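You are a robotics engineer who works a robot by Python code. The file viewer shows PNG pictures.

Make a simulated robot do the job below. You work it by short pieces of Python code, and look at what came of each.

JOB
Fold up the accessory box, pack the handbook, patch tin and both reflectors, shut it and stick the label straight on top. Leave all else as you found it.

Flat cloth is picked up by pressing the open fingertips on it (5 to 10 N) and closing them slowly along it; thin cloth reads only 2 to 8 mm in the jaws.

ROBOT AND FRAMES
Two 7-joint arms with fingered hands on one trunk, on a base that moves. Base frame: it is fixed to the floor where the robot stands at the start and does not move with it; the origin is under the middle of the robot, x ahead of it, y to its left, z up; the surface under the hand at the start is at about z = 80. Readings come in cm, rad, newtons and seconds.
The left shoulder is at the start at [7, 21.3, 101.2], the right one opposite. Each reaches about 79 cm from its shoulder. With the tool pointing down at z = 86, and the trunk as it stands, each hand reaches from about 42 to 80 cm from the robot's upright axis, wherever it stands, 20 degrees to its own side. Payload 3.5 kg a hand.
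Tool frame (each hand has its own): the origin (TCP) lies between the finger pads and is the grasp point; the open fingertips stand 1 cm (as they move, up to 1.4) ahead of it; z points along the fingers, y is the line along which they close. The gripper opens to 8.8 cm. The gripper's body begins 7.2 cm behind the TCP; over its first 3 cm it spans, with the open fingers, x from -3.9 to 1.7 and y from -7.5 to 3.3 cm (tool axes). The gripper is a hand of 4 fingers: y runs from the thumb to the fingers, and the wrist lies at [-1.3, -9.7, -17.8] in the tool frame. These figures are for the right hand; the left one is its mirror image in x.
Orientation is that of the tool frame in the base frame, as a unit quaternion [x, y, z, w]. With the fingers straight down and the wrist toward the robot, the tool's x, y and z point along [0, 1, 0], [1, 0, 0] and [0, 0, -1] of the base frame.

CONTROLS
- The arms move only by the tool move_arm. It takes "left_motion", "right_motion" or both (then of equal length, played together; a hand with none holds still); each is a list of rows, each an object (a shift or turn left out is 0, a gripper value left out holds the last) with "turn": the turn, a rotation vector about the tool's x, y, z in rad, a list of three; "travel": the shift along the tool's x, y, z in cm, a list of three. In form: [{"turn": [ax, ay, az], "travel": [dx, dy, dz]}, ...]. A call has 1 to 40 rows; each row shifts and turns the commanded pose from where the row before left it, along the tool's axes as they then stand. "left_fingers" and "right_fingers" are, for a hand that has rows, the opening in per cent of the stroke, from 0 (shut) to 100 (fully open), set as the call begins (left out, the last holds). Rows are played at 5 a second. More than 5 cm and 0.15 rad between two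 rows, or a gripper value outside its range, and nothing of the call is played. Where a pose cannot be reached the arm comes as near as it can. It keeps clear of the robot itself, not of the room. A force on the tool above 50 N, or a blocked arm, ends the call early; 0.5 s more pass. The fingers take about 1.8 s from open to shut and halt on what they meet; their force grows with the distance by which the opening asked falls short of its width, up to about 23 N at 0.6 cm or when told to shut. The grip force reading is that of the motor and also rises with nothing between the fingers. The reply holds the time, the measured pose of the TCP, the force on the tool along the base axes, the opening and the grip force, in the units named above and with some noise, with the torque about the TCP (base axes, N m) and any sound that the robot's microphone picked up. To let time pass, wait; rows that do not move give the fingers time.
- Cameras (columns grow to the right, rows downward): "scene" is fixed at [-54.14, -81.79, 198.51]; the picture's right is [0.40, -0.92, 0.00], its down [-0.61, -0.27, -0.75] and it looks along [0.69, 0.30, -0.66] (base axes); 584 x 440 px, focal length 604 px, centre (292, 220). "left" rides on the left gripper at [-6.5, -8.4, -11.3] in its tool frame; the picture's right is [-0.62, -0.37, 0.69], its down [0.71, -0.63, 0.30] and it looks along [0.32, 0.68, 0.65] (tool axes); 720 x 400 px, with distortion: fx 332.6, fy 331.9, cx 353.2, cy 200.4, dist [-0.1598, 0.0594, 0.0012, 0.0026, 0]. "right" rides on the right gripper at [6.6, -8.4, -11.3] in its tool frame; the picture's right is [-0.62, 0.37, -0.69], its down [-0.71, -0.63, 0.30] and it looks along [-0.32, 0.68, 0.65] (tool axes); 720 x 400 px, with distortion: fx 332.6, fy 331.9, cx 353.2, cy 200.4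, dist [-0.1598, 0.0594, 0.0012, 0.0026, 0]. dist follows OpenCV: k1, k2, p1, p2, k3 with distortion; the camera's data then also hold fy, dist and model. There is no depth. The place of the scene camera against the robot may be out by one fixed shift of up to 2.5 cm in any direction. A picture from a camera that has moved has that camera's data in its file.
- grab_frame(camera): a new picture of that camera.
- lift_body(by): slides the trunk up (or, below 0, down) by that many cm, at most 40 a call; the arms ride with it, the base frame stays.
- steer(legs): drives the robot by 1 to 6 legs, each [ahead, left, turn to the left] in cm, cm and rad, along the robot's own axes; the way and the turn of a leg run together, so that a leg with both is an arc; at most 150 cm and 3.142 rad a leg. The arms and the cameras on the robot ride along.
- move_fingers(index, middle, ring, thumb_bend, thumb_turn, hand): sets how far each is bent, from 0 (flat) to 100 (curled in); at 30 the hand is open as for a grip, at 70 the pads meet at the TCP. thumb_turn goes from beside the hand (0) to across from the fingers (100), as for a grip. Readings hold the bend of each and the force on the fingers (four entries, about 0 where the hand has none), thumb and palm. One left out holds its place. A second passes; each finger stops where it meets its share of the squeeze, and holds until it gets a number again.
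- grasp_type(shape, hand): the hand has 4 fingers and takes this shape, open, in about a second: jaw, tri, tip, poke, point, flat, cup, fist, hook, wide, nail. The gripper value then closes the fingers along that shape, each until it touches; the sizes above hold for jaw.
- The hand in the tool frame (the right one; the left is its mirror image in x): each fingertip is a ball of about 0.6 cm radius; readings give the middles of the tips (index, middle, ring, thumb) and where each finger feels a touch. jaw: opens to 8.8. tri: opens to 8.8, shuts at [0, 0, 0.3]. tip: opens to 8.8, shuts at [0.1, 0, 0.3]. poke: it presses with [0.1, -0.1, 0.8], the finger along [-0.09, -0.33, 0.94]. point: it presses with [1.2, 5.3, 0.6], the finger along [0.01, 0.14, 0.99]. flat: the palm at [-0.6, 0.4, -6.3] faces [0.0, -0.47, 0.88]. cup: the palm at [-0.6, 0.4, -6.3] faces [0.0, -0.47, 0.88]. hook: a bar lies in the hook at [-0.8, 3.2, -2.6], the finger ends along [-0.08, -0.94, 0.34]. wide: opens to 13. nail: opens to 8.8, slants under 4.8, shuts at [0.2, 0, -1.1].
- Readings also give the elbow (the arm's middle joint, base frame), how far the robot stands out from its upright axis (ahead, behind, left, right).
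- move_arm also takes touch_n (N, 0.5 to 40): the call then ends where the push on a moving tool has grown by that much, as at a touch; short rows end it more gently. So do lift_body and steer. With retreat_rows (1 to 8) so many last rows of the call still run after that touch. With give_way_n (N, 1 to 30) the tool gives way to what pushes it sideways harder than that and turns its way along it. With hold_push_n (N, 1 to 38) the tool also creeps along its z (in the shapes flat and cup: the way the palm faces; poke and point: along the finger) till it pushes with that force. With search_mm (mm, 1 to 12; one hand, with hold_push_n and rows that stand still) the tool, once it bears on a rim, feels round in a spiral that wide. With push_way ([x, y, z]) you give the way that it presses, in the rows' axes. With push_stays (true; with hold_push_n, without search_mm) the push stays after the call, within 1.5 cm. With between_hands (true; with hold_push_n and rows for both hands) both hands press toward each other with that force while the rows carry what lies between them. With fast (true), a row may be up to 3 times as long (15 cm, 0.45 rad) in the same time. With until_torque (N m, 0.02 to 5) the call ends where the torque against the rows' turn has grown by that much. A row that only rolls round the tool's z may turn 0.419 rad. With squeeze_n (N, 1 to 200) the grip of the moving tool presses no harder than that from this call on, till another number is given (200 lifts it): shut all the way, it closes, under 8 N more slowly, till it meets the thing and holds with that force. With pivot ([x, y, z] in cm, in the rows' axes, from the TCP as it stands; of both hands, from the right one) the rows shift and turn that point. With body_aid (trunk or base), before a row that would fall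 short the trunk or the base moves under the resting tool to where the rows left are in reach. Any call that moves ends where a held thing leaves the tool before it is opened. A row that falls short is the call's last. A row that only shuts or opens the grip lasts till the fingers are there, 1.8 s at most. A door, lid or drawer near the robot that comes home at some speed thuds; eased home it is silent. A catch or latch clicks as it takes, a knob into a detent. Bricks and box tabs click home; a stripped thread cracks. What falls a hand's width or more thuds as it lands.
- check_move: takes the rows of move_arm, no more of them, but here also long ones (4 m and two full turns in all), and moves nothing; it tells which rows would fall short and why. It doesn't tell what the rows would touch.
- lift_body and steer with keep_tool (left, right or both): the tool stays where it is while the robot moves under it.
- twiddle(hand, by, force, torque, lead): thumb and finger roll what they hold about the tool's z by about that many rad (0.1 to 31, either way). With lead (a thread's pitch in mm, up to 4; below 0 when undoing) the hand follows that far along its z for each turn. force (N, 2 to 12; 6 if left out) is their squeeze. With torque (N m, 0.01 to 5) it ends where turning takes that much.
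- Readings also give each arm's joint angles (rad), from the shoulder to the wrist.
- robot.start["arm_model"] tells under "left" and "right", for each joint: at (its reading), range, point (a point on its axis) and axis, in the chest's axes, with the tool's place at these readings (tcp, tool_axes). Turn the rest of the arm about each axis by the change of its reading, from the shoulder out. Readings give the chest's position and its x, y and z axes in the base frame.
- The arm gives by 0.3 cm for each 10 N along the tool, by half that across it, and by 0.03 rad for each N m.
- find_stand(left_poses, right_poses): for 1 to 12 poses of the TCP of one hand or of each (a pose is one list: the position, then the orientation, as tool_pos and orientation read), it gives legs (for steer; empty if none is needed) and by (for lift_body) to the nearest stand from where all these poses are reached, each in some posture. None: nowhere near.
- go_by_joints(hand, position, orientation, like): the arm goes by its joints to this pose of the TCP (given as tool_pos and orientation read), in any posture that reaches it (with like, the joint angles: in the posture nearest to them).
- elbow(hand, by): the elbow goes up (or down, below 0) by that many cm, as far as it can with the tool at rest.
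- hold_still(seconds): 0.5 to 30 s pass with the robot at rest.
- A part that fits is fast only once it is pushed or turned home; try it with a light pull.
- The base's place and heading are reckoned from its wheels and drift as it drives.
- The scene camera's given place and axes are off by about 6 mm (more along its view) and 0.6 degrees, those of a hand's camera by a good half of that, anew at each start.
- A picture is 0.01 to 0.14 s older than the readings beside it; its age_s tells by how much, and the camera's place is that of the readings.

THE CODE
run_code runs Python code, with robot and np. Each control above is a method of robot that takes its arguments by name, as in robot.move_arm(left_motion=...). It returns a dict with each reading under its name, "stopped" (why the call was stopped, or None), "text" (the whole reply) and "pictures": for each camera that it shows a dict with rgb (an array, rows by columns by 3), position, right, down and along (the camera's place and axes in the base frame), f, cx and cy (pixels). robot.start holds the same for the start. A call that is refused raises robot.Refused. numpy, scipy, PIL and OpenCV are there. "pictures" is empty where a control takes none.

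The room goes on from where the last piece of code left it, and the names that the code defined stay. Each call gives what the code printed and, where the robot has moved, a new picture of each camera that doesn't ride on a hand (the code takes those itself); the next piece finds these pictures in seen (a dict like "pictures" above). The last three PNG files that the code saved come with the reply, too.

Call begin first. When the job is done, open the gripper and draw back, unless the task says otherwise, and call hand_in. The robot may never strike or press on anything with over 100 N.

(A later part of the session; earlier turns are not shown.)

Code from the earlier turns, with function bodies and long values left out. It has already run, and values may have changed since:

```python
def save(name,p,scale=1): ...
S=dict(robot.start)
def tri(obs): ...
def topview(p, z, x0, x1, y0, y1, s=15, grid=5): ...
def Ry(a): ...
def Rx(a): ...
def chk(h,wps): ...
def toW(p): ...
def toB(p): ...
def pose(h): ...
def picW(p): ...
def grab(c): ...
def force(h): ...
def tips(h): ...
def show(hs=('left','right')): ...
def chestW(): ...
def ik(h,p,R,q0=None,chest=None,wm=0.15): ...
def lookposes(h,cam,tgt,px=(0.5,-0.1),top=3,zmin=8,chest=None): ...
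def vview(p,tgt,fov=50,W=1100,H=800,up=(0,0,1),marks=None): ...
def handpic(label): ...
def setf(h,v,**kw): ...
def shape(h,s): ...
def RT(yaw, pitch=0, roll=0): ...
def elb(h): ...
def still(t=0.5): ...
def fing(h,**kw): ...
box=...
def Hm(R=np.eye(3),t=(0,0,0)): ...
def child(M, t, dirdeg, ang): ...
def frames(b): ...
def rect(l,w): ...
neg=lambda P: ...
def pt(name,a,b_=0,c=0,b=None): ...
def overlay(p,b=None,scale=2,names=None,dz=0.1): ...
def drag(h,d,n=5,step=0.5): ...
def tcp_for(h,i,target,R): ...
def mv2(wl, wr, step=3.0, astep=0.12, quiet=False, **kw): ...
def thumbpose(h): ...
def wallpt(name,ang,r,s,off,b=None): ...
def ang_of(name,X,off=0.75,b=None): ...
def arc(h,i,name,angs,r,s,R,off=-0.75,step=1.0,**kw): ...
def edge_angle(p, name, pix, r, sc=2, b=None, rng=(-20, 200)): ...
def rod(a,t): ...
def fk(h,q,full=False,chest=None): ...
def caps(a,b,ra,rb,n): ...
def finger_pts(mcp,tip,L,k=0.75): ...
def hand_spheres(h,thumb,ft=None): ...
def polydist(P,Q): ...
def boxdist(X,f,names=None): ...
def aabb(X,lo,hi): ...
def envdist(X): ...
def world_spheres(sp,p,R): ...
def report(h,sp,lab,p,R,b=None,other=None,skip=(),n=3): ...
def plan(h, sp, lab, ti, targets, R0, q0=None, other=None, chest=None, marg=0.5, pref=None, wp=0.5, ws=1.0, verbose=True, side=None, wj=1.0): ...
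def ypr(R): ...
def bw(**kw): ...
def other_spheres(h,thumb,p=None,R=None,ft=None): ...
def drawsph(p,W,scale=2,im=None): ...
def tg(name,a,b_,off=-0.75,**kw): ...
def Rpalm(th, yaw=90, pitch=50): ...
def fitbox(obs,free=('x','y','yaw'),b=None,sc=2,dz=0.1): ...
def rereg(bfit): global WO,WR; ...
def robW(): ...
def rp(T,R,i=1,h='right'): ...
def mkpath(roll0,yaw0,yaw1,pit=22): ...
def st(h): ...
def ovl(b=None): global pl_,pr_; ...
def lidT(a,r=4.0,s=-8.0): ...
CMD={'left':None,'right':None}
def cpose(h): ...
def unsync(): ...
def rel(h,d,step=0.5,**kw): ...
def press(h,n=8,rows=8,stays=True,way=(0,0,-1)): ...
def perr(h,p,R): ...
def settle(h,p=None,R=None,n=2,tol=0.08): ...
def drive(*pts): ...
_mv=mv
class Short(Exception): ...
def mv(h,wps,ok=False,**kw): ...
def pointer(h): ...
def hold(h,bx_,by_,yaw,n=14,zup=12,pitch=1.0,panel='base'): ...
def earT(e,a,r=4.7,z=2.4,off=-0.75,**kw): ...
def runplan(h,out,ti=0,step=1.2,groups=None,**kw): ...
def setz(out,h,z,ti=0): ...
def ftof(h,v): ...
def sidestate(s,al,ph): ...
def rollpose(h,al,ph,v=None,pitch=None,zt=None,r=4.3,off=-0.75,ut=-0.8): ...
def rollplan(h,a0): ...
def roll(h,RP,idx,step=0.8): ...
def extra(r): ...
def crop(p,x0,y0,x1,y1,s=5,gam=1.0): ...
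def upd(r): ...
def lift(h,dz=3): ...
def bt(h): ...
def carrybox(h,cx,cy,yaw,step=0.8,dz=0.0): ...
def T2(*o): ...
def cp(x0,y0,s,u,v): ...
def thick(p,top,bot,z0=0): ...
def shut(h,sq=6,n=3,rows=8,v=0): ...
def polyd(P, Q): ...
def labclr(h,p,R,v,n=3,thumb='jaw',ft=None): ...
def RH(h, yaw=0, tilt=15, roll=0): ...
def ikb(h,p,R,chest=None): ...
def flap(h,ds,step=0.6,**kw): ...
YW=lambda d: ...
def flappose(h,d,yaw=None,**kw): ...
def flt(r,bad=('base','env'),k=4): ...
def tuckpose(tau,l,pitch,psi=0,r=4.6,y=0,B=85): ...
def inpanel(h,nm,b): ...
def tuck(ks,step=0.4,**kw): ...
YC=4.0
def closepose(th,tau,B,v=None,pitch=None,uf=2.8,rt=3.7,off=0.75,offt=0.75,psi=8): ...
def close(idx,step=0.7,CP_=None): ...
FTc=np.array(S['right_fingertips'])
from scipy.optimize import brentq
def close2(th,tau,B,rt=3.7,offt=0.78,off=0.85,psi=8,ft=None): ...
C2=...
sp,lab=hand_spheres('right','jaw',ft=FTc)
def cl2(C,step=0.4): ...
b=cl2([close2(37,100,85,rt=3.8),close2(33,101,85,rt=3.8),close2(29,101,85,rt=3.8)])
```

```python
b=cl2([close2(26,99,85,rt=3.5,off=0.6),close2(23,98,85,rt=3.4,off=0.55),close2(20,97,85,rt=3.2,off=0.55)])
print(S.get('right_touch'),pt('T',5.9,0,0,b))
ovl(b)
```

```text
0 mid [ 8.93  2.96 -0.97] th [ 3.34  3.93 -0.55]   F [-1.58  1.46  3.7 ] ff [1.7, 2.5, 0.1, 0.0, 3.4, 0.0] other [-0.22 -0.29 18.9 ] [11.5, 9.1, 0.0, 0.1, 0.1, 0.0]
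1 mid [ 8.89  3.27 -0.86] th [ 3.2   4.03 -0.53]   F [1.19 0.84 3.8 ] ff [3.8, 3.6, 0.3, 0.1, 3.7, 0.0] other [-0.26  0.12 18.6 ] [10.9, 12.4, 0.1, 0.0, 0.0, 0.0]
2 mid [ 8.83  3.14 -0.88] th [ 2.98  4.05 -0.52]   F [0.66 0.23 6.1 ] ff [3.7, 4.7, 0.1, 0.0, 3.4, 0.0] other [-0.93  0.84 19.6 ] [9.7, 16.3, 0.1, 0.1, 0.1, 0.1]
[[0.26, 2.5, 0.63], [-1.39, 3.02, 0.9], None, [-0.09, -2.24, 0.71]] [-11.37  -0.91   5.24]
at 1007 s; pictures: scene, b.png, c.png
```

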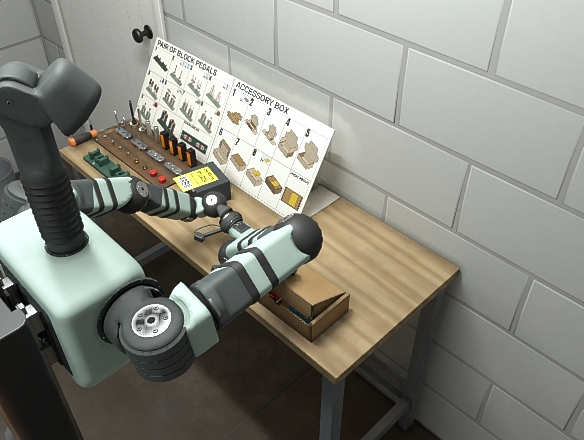

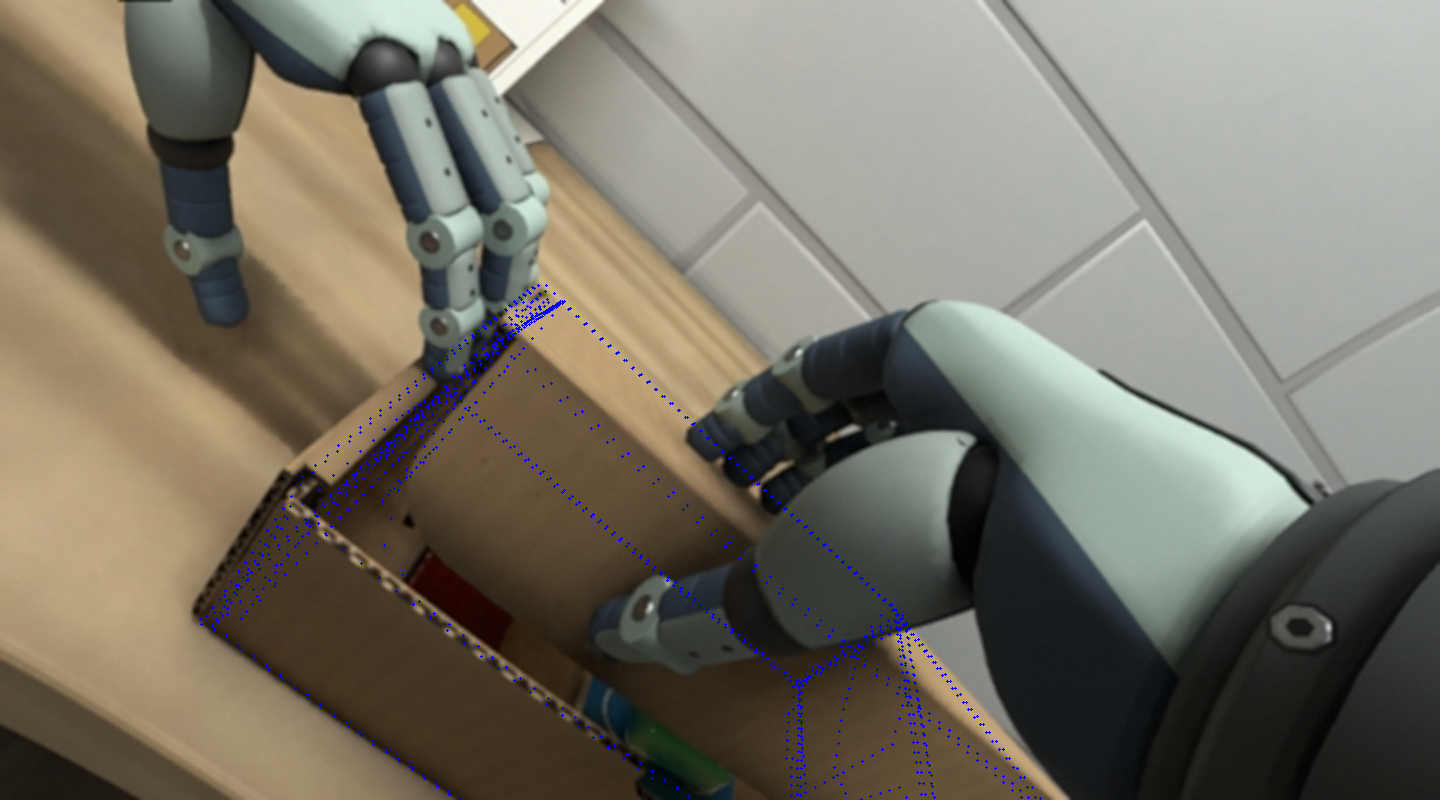

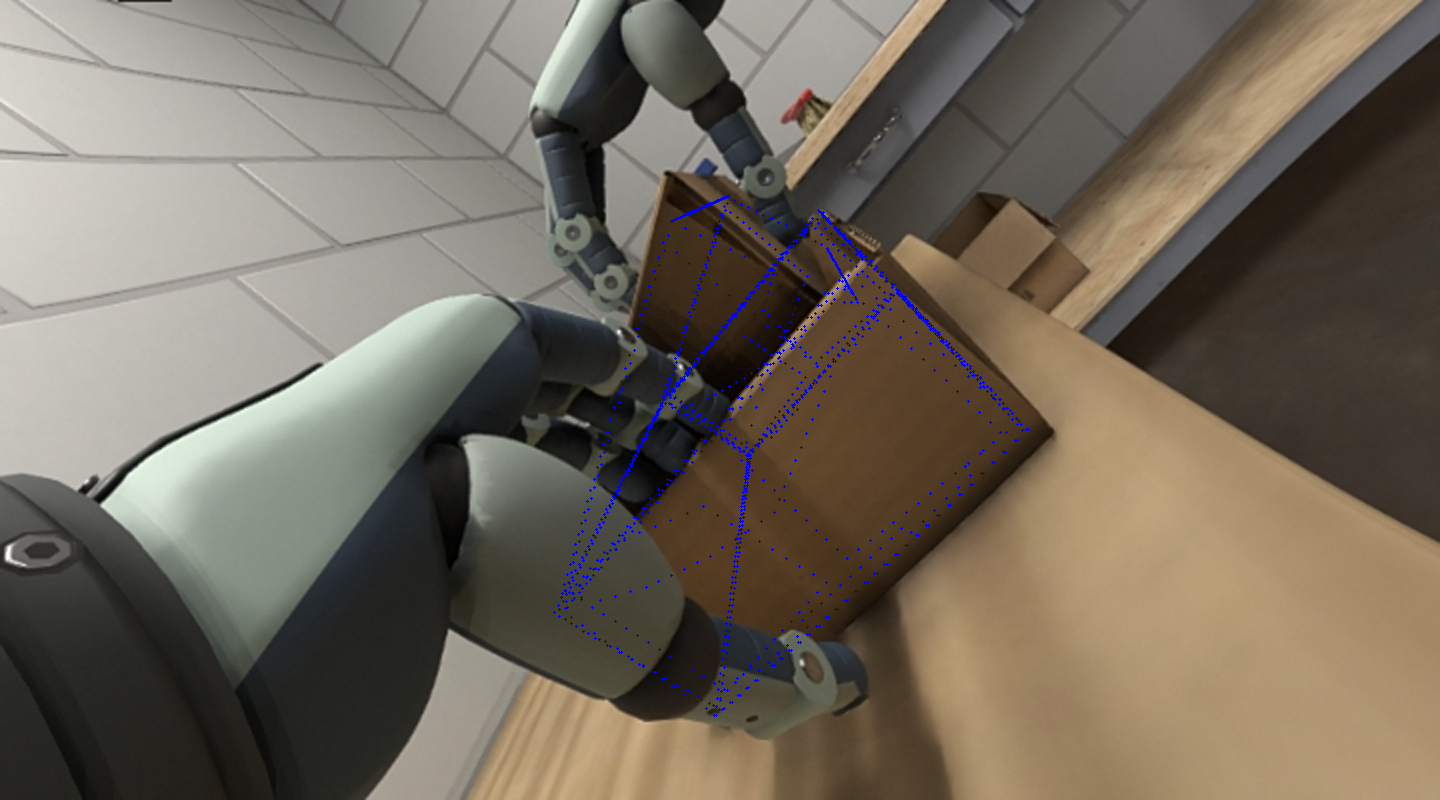

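```python
CMD['left']=None; p,R=pose('left')
r=mv('left',[(p+[0,0.15,0.7],R),(p+[0,1.2,1.3],R),(p+[0,4,2.5],R)],step=0.35,quiet=True,ok=True); st('right'); show(['left'])
if r['stopped']:
    CMD['left']=None; mv('left',[(p+[0,1.2,1.3],R),(p+[0,4,2.5],R)],step=0.35,quiet=True,ok=True); st('right')
ovl(bw(B=85,lid=74,T=99))
```

```text
F [-1.6   0.92  3.7 ] ff [2.5, 3.6, 0.1, 0.0, 3.7, 0.0] other [-0.69 -0.14 -0.6 ] [0.1, 0.1, 0.0, 0.0, 0.0, 0.0]
  left p [-5.78 16.99  6.82] F [-0.69 -0.14 -0.6 ] w 6.32 ff [0.1, 0.1, 0.0, 0.0, 0.0, 0.0] j [ 1.18  0.45  0.67  0.59 -1.22 -0.96 -1.13]
at 1011 s; pictures: scene, b.png, c.png
```

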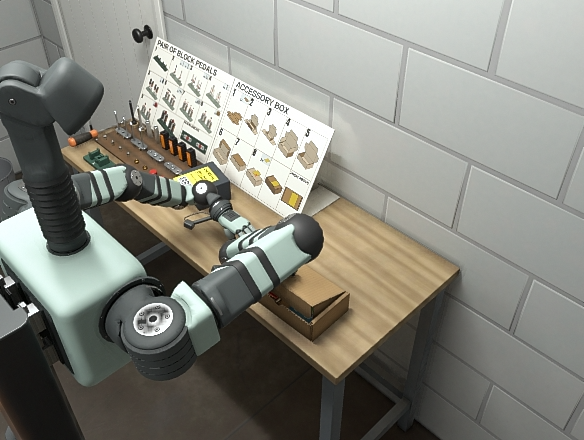

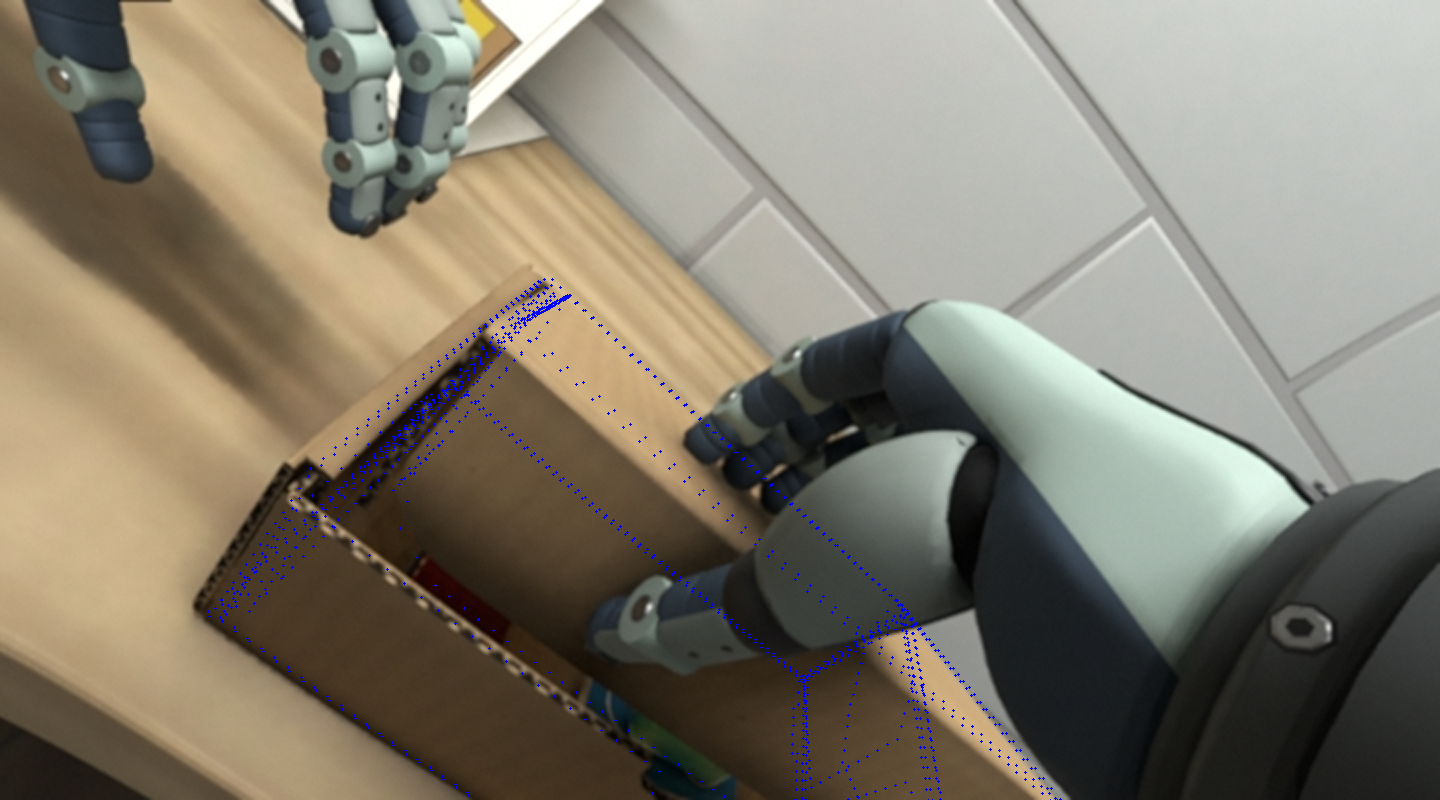

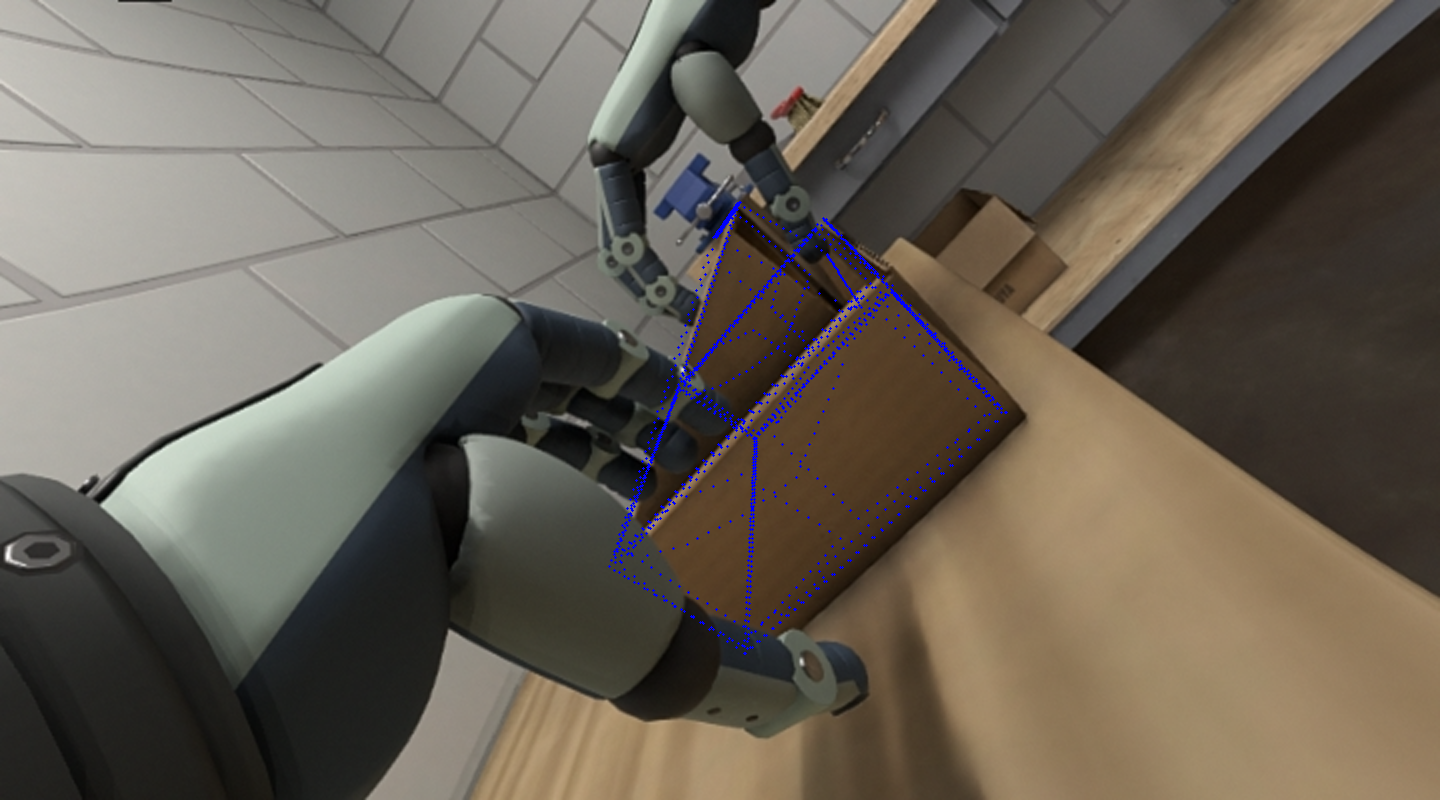

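```python
def aboutmid(pitch,d=(0,0,0),step=0.4,psi=8):
    p,R=cpose('right'); f=np.array(S['right_fingertips'][1]); m=p+R@f; R2=RT(box['yaw'],pitch)@Ry(psi)
    mv('right',[(m+np.array(d,float)-R2@f,R2)],step=step,astep=0.04,quiet=True,ok=True); print(pitch,bt('right')[[1,3]].round(2).tolist(),end=''); st('right')
print(ypr(pose('right')[1]),bt('right')[[1,3]])
aboutmid(27,(-0.1,0,-0.25))
fing('right',thumb_bend=41); print(bt('right')[[1,3]].round(2).tolist()); st('right')
aboutmid(18,(-0.1,0,-0.25))
fing('right',thumb_bend=32); print(bt('right')[[1,3]].round(2).tolist()); st('right')
ovl(bw(B=85,lid=77,T=88))
```

```text
[-2. 21.  8.] [[-0.56  3.28  9.85]
 [-6.05  4.02  7.79]]
27 [[-0.53, 3.47, 9.92], [-5.53, 4.04, 7.11]]   F [0.34 0.23 0.6 ] ff [0.1, 1.2, 0.6, 0.0, 2.5, 0.1] other [-0.48  0.47  0.  ] [0.0, 0.1, 0.0, 0.0, 0.1, 0.0]
[[-0.49, 2.97, 9.75], [-6.16, 3.9, 7.22]]
   F [-0.68  0.71  2.3 ] ff [0.0, 0.0, 0.1, 0.0, 2.1, 0.0] other [ 0.01 -0.63 -0.2 ] [0.1, 0.0, 0.1, 0.1, 0.0, 0.0]
18 [[-0.97, 3.07, 9.32], [-6.63, 3.73, 7.84]]   F [2.21 0.04 2.4 ] ff [0.0, 2.2, 0.0, 0.0, 0.1, 0.0] other [ 0.01 -0.32  0.2 ] [0.0, 0.0, 0.0, 0.0, 0.1, 0.1]
[[-0.84, 3.15, 9.39], [-8.34, 3.36, 7.27]]
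   F [ 2.28 -0.15  1.9 ] ff [0.0, 2.0, 0.1, 0.0, 0.0, 0.0] other [-0.32 -0.01  0.1 ] [0.0, 0.0, 0.0, 0.1, 0.1, 0.0]
at 1017 s; pictures: scene, b.png, c.png
```

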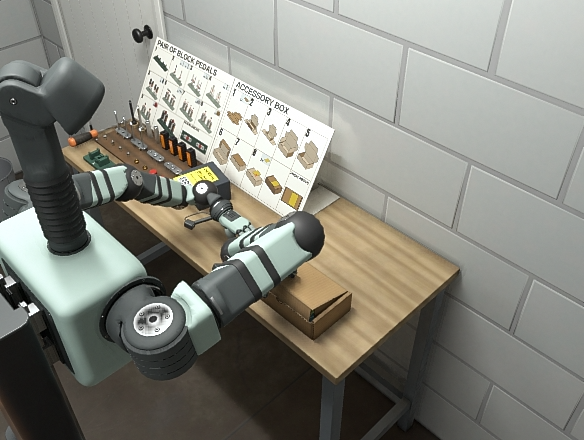

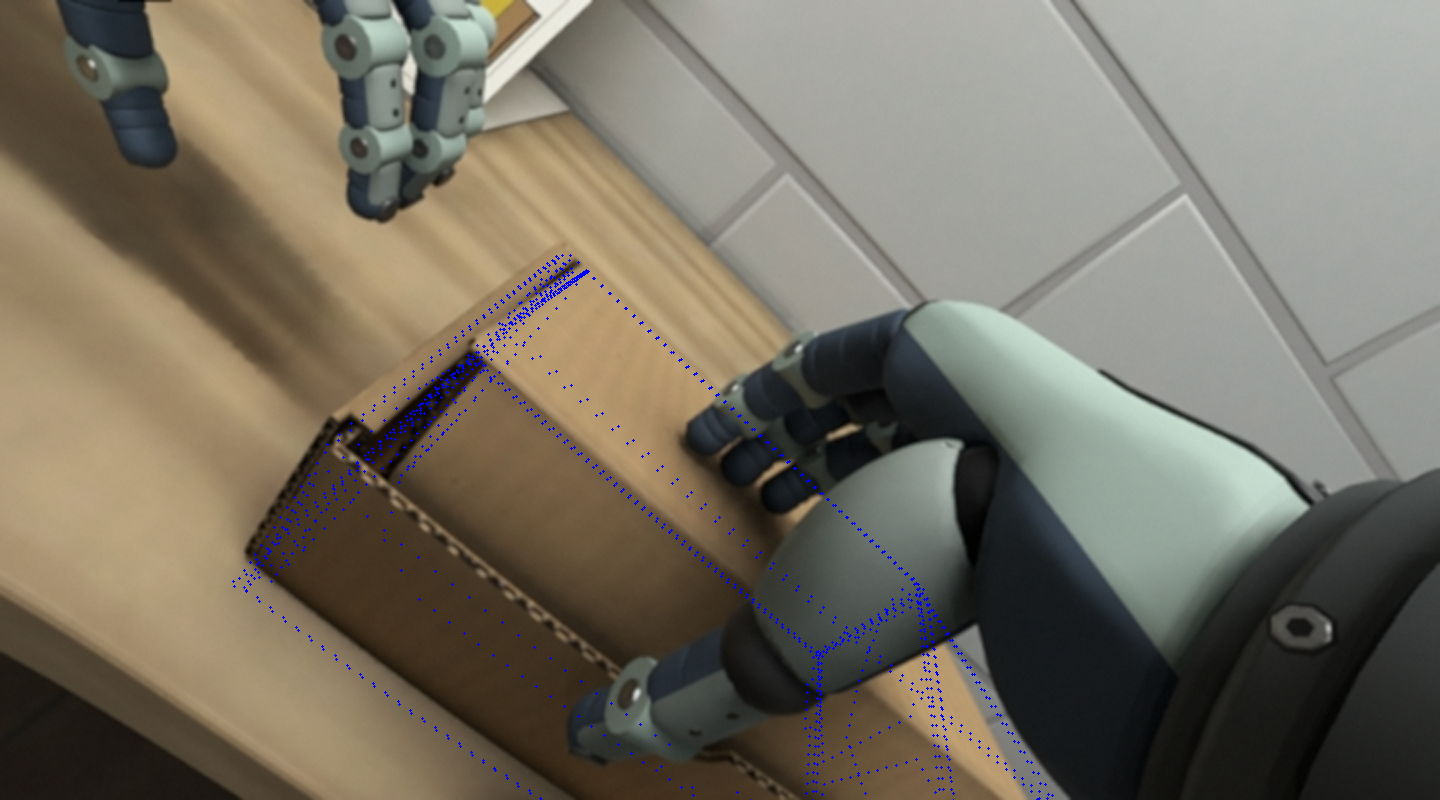

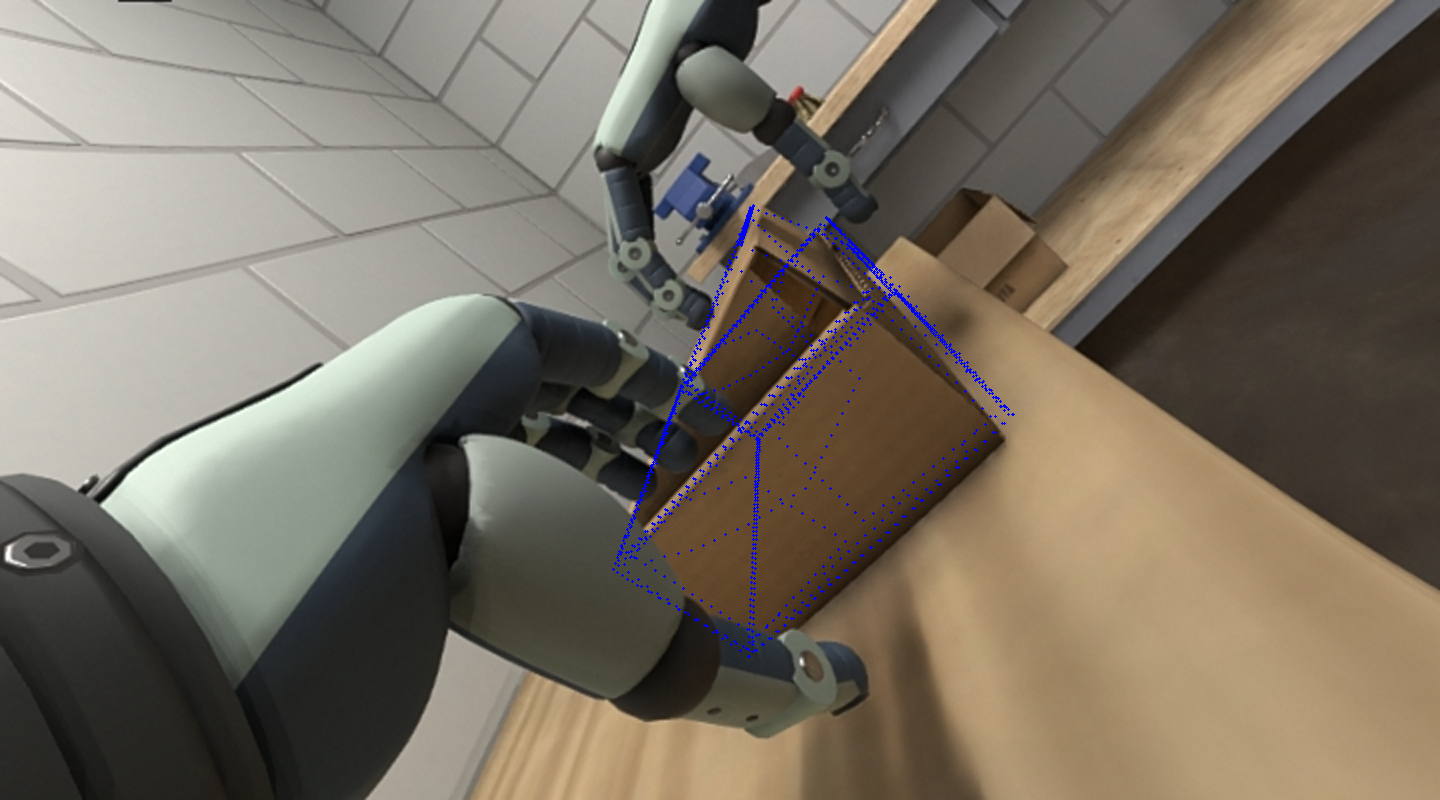

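```python
import datetime, inspect
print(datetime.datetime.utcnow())
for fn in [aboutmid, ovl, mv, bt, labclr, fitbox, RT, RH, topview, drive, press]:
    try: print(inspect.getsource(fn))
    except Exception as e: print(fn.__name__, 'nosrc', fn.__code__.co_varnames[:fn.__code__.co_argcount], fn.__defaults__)
print(box)
print(bt('right'))
pl_=grab('left'); pr_=grab('right')
save(pl_['rgb'],'l.png'); save(pr_['rgb'],'r.png')
```

```text
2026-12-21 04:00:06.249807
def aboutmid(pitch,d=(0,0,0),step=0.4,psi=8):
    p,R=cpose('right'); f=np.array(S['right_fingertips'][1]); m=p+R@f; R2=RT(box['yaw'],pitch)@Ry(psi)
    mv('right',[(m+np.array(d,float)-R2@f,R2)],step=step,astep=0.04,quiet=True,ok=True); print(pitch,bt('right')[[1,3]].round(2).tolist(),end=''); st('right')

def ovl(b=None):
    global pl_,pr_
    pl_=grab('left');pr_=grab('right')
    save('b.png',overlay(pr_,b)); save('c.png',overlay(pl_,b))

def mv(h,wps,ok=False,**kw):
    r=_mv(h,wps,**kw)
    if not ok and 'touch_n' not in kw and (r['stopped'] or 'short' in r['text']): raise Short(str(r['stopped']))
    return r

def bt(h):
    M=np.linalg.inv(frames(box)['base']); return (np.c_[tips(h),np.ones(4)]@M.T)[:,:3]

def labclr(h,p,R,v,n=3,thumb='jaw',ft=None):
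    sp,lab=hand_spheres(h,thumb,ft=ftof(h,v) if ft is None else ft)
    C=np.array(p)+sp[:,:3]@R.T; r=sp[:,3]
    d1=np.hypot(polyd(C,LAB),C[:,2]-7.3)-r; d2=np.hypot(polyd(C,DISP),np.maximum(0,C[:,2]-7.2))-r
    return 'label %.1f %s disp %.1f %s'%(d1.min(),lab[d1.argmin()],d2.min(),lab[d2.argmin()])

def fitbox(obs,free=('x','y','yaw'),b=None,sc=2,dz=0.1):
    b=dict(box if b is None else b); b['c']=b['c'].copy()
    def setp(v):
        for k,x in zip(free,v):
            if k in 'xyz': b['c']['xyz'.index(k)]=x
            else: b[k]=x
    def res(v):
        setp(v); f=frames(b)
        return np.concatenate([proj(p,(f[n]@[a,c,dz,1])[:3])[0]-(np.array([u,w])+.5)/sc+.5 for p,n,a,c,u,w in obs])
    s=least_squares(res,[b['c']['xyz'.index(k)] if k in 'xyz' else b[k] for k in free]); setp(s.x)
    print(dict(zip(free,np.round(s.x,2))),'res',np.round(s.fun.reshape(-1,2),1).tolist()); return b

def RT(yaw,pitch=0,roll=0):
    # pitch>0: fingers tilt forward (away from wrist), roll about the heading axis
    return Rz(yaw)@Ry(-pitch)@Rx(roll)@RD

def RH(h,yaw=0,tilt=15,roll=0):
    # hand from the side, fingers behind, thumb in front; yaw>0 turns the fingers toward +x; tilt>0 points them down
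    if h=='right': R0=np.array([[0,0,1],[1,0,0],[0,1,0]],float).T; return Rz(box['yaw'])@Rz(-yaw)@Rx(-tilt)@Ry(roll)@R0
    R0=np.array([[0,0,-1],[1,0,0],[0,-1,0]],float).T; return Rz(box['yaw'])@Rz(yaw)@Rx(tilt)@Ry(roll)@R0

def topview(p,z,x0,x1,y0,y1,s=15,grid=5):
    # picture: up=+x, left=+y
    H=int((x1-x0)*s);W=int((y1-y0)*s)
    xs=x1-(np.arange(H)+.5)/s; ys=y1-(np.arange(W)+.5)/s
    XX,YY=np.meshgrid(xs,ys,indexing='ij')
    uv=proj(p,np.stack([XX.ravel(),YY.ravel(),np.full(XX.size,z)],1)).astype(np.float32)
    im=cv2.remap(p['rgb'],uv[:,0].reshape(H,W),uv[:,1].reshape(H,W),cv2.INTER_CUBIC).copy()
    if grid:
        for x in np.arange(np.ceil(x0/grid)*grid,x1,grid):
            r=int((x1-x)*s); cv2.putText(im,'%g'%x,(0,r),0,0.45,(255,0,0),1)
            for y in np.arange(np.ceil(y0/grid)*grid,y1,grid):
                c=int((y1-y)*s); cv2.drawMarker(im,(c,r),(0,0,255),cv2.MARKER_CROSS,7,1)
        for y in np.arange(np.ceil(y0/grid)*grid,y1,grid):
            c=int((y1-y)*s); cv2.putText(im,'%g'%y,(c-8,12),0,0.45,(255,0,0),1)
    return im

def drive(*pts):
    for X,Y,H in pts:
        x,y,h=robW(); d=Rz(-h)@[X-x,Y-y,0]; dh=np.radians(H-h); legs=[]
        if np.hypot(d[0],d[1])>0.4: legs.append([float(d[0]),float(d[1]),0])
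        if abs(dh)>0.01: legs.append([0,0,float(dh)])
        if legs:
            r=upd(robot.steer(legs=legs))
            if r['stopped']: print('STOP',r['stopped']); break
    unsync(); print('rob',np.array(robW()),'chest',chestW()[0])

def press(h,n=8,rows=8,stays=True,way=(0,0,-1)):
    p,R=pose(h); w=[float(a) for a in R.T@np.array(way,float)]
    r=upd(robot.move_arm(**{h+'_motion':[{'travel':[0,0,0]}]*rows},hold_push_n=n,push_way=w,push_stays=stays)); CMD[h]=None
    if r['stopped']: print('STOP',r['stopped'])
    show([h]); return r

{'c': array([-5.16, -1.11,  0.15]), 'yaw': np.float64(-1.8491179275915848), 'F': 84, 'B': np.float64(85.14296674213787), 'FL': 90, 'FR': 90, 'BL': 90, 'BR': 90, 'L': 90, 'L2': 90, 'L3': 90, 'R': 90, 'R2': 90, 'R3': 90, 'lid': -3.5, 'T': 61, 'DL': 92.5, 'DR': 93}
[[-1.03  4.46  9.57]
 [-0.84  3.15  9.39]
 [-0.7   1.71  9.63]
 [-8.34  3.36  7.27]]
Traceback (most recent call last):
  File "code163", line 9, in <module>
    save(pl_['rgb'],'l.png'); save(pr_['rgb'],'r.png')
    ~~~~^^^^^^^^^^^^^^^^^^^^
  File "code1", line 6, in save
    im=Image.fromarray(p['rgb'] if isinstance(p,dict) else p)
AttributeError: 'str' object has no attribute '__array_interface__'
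at 1017 s; pictures: none, as the robot has not moved
```

```python
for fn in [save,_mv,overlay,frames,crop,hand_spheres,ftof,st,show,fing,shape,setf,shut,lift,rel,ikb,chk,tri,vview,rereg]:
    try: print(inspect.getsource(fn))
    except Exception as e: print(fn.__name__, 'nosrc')
save('l.png',pl_); save('r.png',pr_)
```

```text
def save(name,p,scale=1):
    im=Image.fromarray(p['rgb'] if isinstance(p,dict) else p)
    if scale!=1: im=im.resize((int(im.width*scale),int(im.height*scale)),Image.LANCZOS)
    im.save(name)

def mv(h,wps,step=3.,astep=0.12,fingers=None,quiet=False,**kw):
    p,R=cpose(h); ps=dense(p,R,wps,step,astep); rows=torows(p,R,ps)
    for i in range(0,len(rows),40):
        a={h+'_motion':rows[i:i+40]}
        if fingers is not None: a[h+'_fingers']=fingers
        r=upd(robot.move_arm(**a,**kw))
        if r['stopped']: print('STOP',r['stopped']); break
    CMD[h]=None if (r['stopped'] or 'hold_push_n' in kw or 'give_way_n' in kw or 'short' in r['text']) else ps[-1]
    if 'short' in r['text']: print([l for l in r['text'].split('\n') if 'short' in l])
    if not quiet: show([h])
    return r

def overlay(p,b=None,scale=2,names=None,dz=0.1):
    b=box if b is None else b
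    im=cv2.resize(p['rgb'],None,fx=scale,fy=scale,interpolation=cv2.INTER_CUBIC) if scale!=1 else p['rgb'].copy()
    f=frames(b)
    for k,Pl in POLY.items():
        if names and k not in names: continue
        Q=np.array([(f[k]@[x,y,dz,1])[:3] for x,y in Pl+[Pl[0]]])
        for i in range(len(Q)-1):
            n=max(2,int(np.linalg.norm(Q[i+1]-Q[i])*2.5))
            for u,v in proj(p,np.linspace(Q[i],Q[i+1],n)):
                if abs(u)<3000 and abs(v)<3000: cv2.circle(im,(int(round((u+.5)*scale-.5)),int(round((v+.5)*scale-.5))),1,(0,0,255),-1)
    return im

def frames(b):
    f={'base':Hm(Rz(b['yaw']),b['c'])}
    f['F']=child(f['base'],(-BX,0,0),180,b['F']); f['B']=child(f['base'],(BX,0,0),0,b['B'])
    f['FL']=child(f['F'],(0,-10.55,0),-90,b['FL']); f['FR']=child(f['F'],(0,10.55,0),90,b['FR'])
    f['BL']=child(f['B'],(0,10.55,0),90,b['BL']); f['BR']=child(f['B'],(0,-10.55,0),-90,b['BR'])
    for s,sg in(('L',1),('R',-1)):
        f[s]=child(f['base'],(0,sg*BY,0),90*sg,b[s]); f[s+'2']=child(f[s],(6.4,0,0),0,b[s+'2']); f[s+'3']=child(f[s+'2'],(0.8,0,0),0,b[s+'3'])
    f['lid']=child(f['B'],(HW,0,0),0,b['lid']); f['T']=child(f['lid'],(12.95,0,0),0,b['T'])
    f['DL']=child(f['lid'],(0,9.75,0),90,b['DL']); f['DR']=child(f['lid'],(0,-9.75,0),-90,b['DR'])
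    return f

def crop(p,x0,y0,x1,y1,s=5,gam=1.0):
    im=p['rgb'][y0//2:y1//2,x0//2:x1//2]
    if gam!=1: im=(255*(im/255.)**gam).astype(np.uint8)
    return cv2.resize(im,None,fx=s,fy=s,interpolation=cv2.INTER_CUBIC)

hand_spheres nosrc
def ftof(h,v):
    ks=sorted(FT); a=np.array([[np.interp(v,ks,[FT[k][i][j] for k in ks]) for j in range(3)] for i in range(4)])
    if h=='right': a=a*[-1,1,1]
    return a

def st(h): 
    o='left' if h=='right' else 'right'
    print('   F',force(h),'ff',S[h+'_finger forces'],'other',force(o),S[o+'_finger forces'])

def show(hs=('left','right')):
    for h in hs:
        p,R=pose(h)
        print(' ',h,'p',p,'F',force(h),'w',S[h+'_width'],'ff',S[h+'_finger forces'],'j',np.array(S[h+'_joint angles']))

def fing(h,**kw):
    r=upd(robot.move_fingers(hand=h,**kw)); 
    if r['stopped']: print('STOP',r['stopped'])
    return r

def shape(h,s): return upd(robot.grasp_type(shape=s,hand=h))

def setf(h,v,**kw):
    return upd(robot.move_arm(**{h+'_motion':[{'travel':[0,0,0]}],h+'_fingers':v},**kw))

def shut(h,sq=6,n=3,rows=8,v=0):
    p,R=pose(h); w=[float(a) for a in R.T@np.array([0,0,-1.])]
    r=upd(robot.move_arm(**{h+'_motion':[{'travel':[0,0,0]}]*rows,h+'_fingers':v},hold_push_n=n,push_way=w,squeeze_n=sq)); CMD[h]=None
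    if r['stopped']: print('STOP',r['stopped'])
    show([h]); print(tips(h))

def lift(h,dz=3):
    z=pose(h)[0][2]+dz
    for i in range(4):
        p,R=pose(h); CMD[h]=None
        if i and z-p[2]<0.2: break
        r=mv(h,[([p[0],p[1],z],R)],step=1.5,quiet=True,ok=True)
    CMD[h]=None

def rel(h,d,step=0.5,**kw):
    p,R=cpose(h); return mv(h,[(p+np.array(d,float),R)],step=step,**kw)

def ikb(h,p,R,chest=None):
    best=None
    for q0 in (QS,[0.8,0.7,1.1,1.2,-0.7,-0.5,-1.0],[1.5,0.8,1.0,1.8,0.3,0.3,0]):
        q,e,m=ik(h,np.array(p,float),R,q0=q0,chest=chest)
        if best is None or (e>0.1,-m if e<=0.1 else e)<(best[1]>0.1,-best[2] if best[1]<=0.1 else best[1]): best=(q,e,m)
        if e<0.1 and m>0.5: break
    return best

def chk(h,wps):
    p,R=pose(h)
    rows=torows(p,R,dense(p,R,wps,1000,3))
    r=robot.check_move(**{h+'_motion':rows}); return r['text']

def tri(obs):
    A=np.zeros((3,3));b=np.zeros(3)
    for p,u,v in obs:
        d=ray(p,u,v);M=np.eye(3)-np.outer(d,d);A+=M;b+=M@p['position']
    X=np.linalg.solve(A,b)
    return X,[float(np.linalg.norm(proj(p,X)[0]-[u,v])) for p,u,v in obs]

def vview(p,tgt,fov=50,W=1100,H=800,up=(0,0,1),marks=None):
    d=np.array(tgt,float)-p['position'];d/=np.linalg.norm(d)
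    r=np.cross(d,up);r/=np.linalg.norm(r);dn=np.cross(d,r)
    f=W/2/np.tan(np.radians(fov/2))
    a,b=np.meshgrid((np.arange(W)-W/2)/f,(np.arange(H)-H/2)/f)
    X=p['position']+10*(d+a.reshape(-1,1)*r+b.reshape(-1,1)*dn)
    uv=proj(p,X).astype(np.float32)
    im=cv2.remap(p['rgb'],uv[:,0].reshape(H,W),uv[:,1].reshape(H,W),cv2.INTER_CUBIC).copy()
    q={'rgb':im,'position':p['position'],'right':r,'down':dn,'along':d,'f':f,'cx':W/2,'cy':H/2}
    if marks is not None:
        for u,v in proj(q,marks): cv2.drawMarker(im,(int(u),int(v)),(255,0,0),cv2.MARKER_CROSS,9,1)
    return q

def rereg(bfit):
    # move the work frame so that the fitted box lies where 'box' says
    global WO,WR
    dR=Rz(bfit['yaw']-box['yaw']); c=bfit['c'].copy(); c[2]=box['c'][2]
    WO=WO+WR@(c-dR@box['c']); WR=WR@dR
at 1017 s; pictures: l.png, r.png
```

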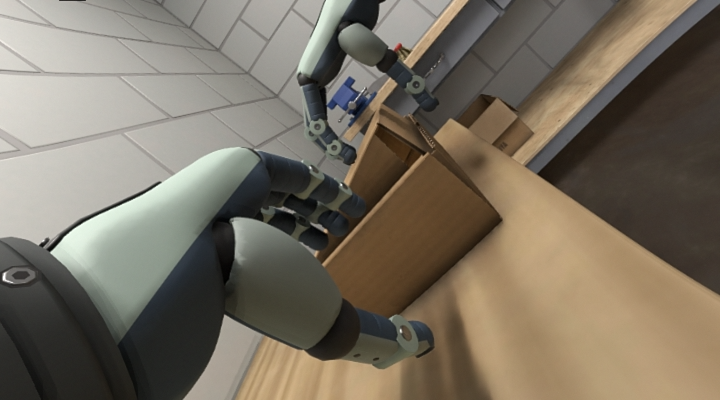

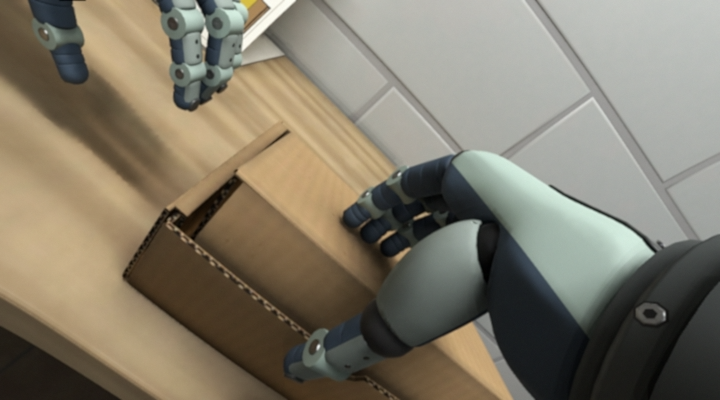

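```python
for d in [(-0.15,0,-0.6),(-0.12,0,-0.6),(-0.08,0,-0.5),(0,0,-0.4)]:
    aboutmid(18,d,step=0.3)
    if abs(force('right')[2])>8: break
pl_=grab('left'); pr_=grab('right')
save('l.png',pl_,1.5); save('r.png',pr_,1.5)
```

```text
18 [[-0.96, 2.96, 8.83], [-8.68, 3.28, 6.65]]   F [ 0.71 -0.81  1.8 ] ff [0.0, 1.9, 0.1, 0.0, 0.0, 0.0] other [-0.22  0.03  0.9 ] [0.0, 0.0, 0.0, 0.0, 0.1, 0.0]
18 [[-0.43, 2.69, 8.48], [-8.74, 3.25, 6.13]]   F [0.17 1.02 1.1 ] ff [0.4, 0.0, 0.3, 0.1, 0.0, 0.0] other [-0.17  0.79  0.5 ] [0.0, 0.0, 0.0, 0.0, 0.0, 0.0]
18 [[-1.66, 3.23, 7.84], [-8.91, 3.38, 5.74]]   F [0.59 0.42 1.6 ] ff [0.1, 1.9, 0.0, 0.0, 0.0, 0.0] other [ 0.3  -0.85 -0.4 ] [0.0, 0.1, 0.0, 0.1, 0.0, 0.1]
18 [[-1.15, 3.25, 7.46], [-8.8, 3.45, 5.25]]   F [-0.26  0.12  0.4 ] ff [0.0, 1.7, 0.0, 0.0, 0.0, 0.1] other [ 0.63  0.33 -0.3 ] [0.0, 0.0, 0.0, 0.0, 0.1, 0.0]
at 1021 s; pictures: scene, l.png, r.png
```

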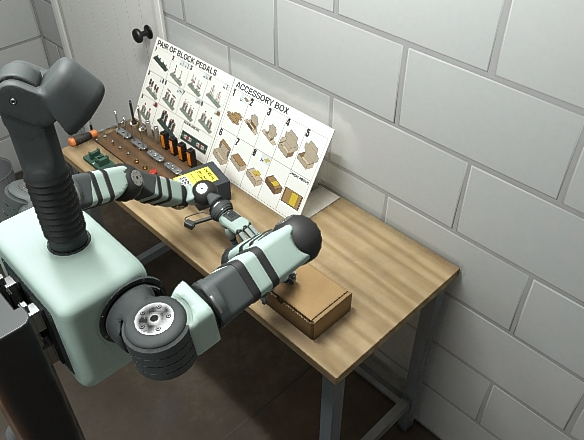

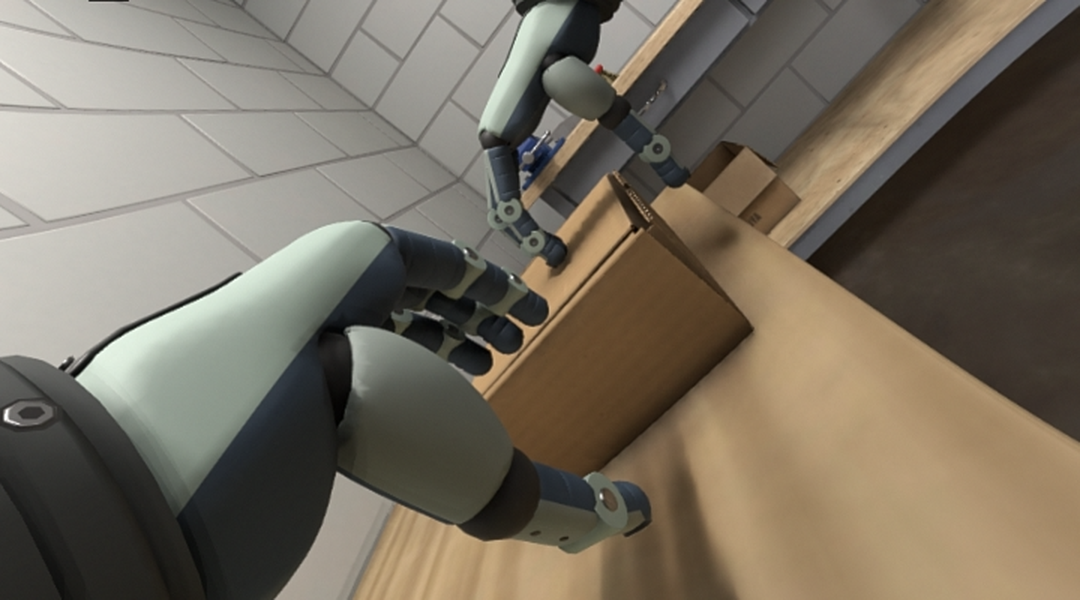

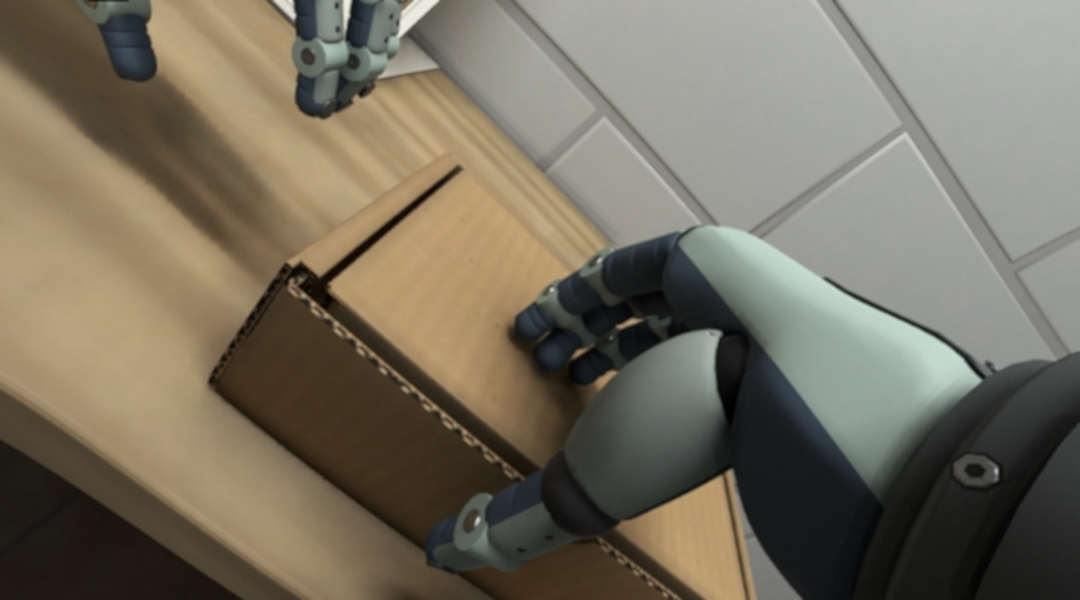

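```python
for i in range(5):
    aboutmid(18,(0,0,-0.25),step=0.25)
    if sum(S['right_finger forces'][:3])>7: break
pl_=grab('left'); pr_=grab('right')
save('l.png',pl_,1.5); save('r.png',pr_,1.5)
```

```text
18 [[-0.31, 2.88, 7.24], [-8.94, 3.44, 4.92]]   F [0.09 0.03 0.9 ] ff [0.1, 0.0, 0.5, 0.1, 0.0, 0.1] other [ 0.09  0.35 -0.5 ] [0.1, 0.0, 0.0, 0.0, 0.0, 0.0]
18 [[-1.23, 3.09, 6.89], [-8.89, 3.45, 4.72]]   F [1.61 0.25 4.8 ] ff [0.0, 4.4, 0.1, 0.1, 0.0, 0.1] other [-0.4  -0.36  0.  ] [0.1, 0.0, 0.1, 0.1, 0.0, 0.0]
18 [[-1.35, 3.24, 7.06], [-8.89, 3.35, 4.85]]   F [-2.27 -1.97  8.4 ] ff [0.0, 8.1, 0.0, 0.1, 0.1, 0.0] other [-0.3   0.85  0.1 ] [0.0, 0.1, 0.0, 0.0, 0.0, 0.0]
at 1023 s; pictures: scene, l.png, r.png
```

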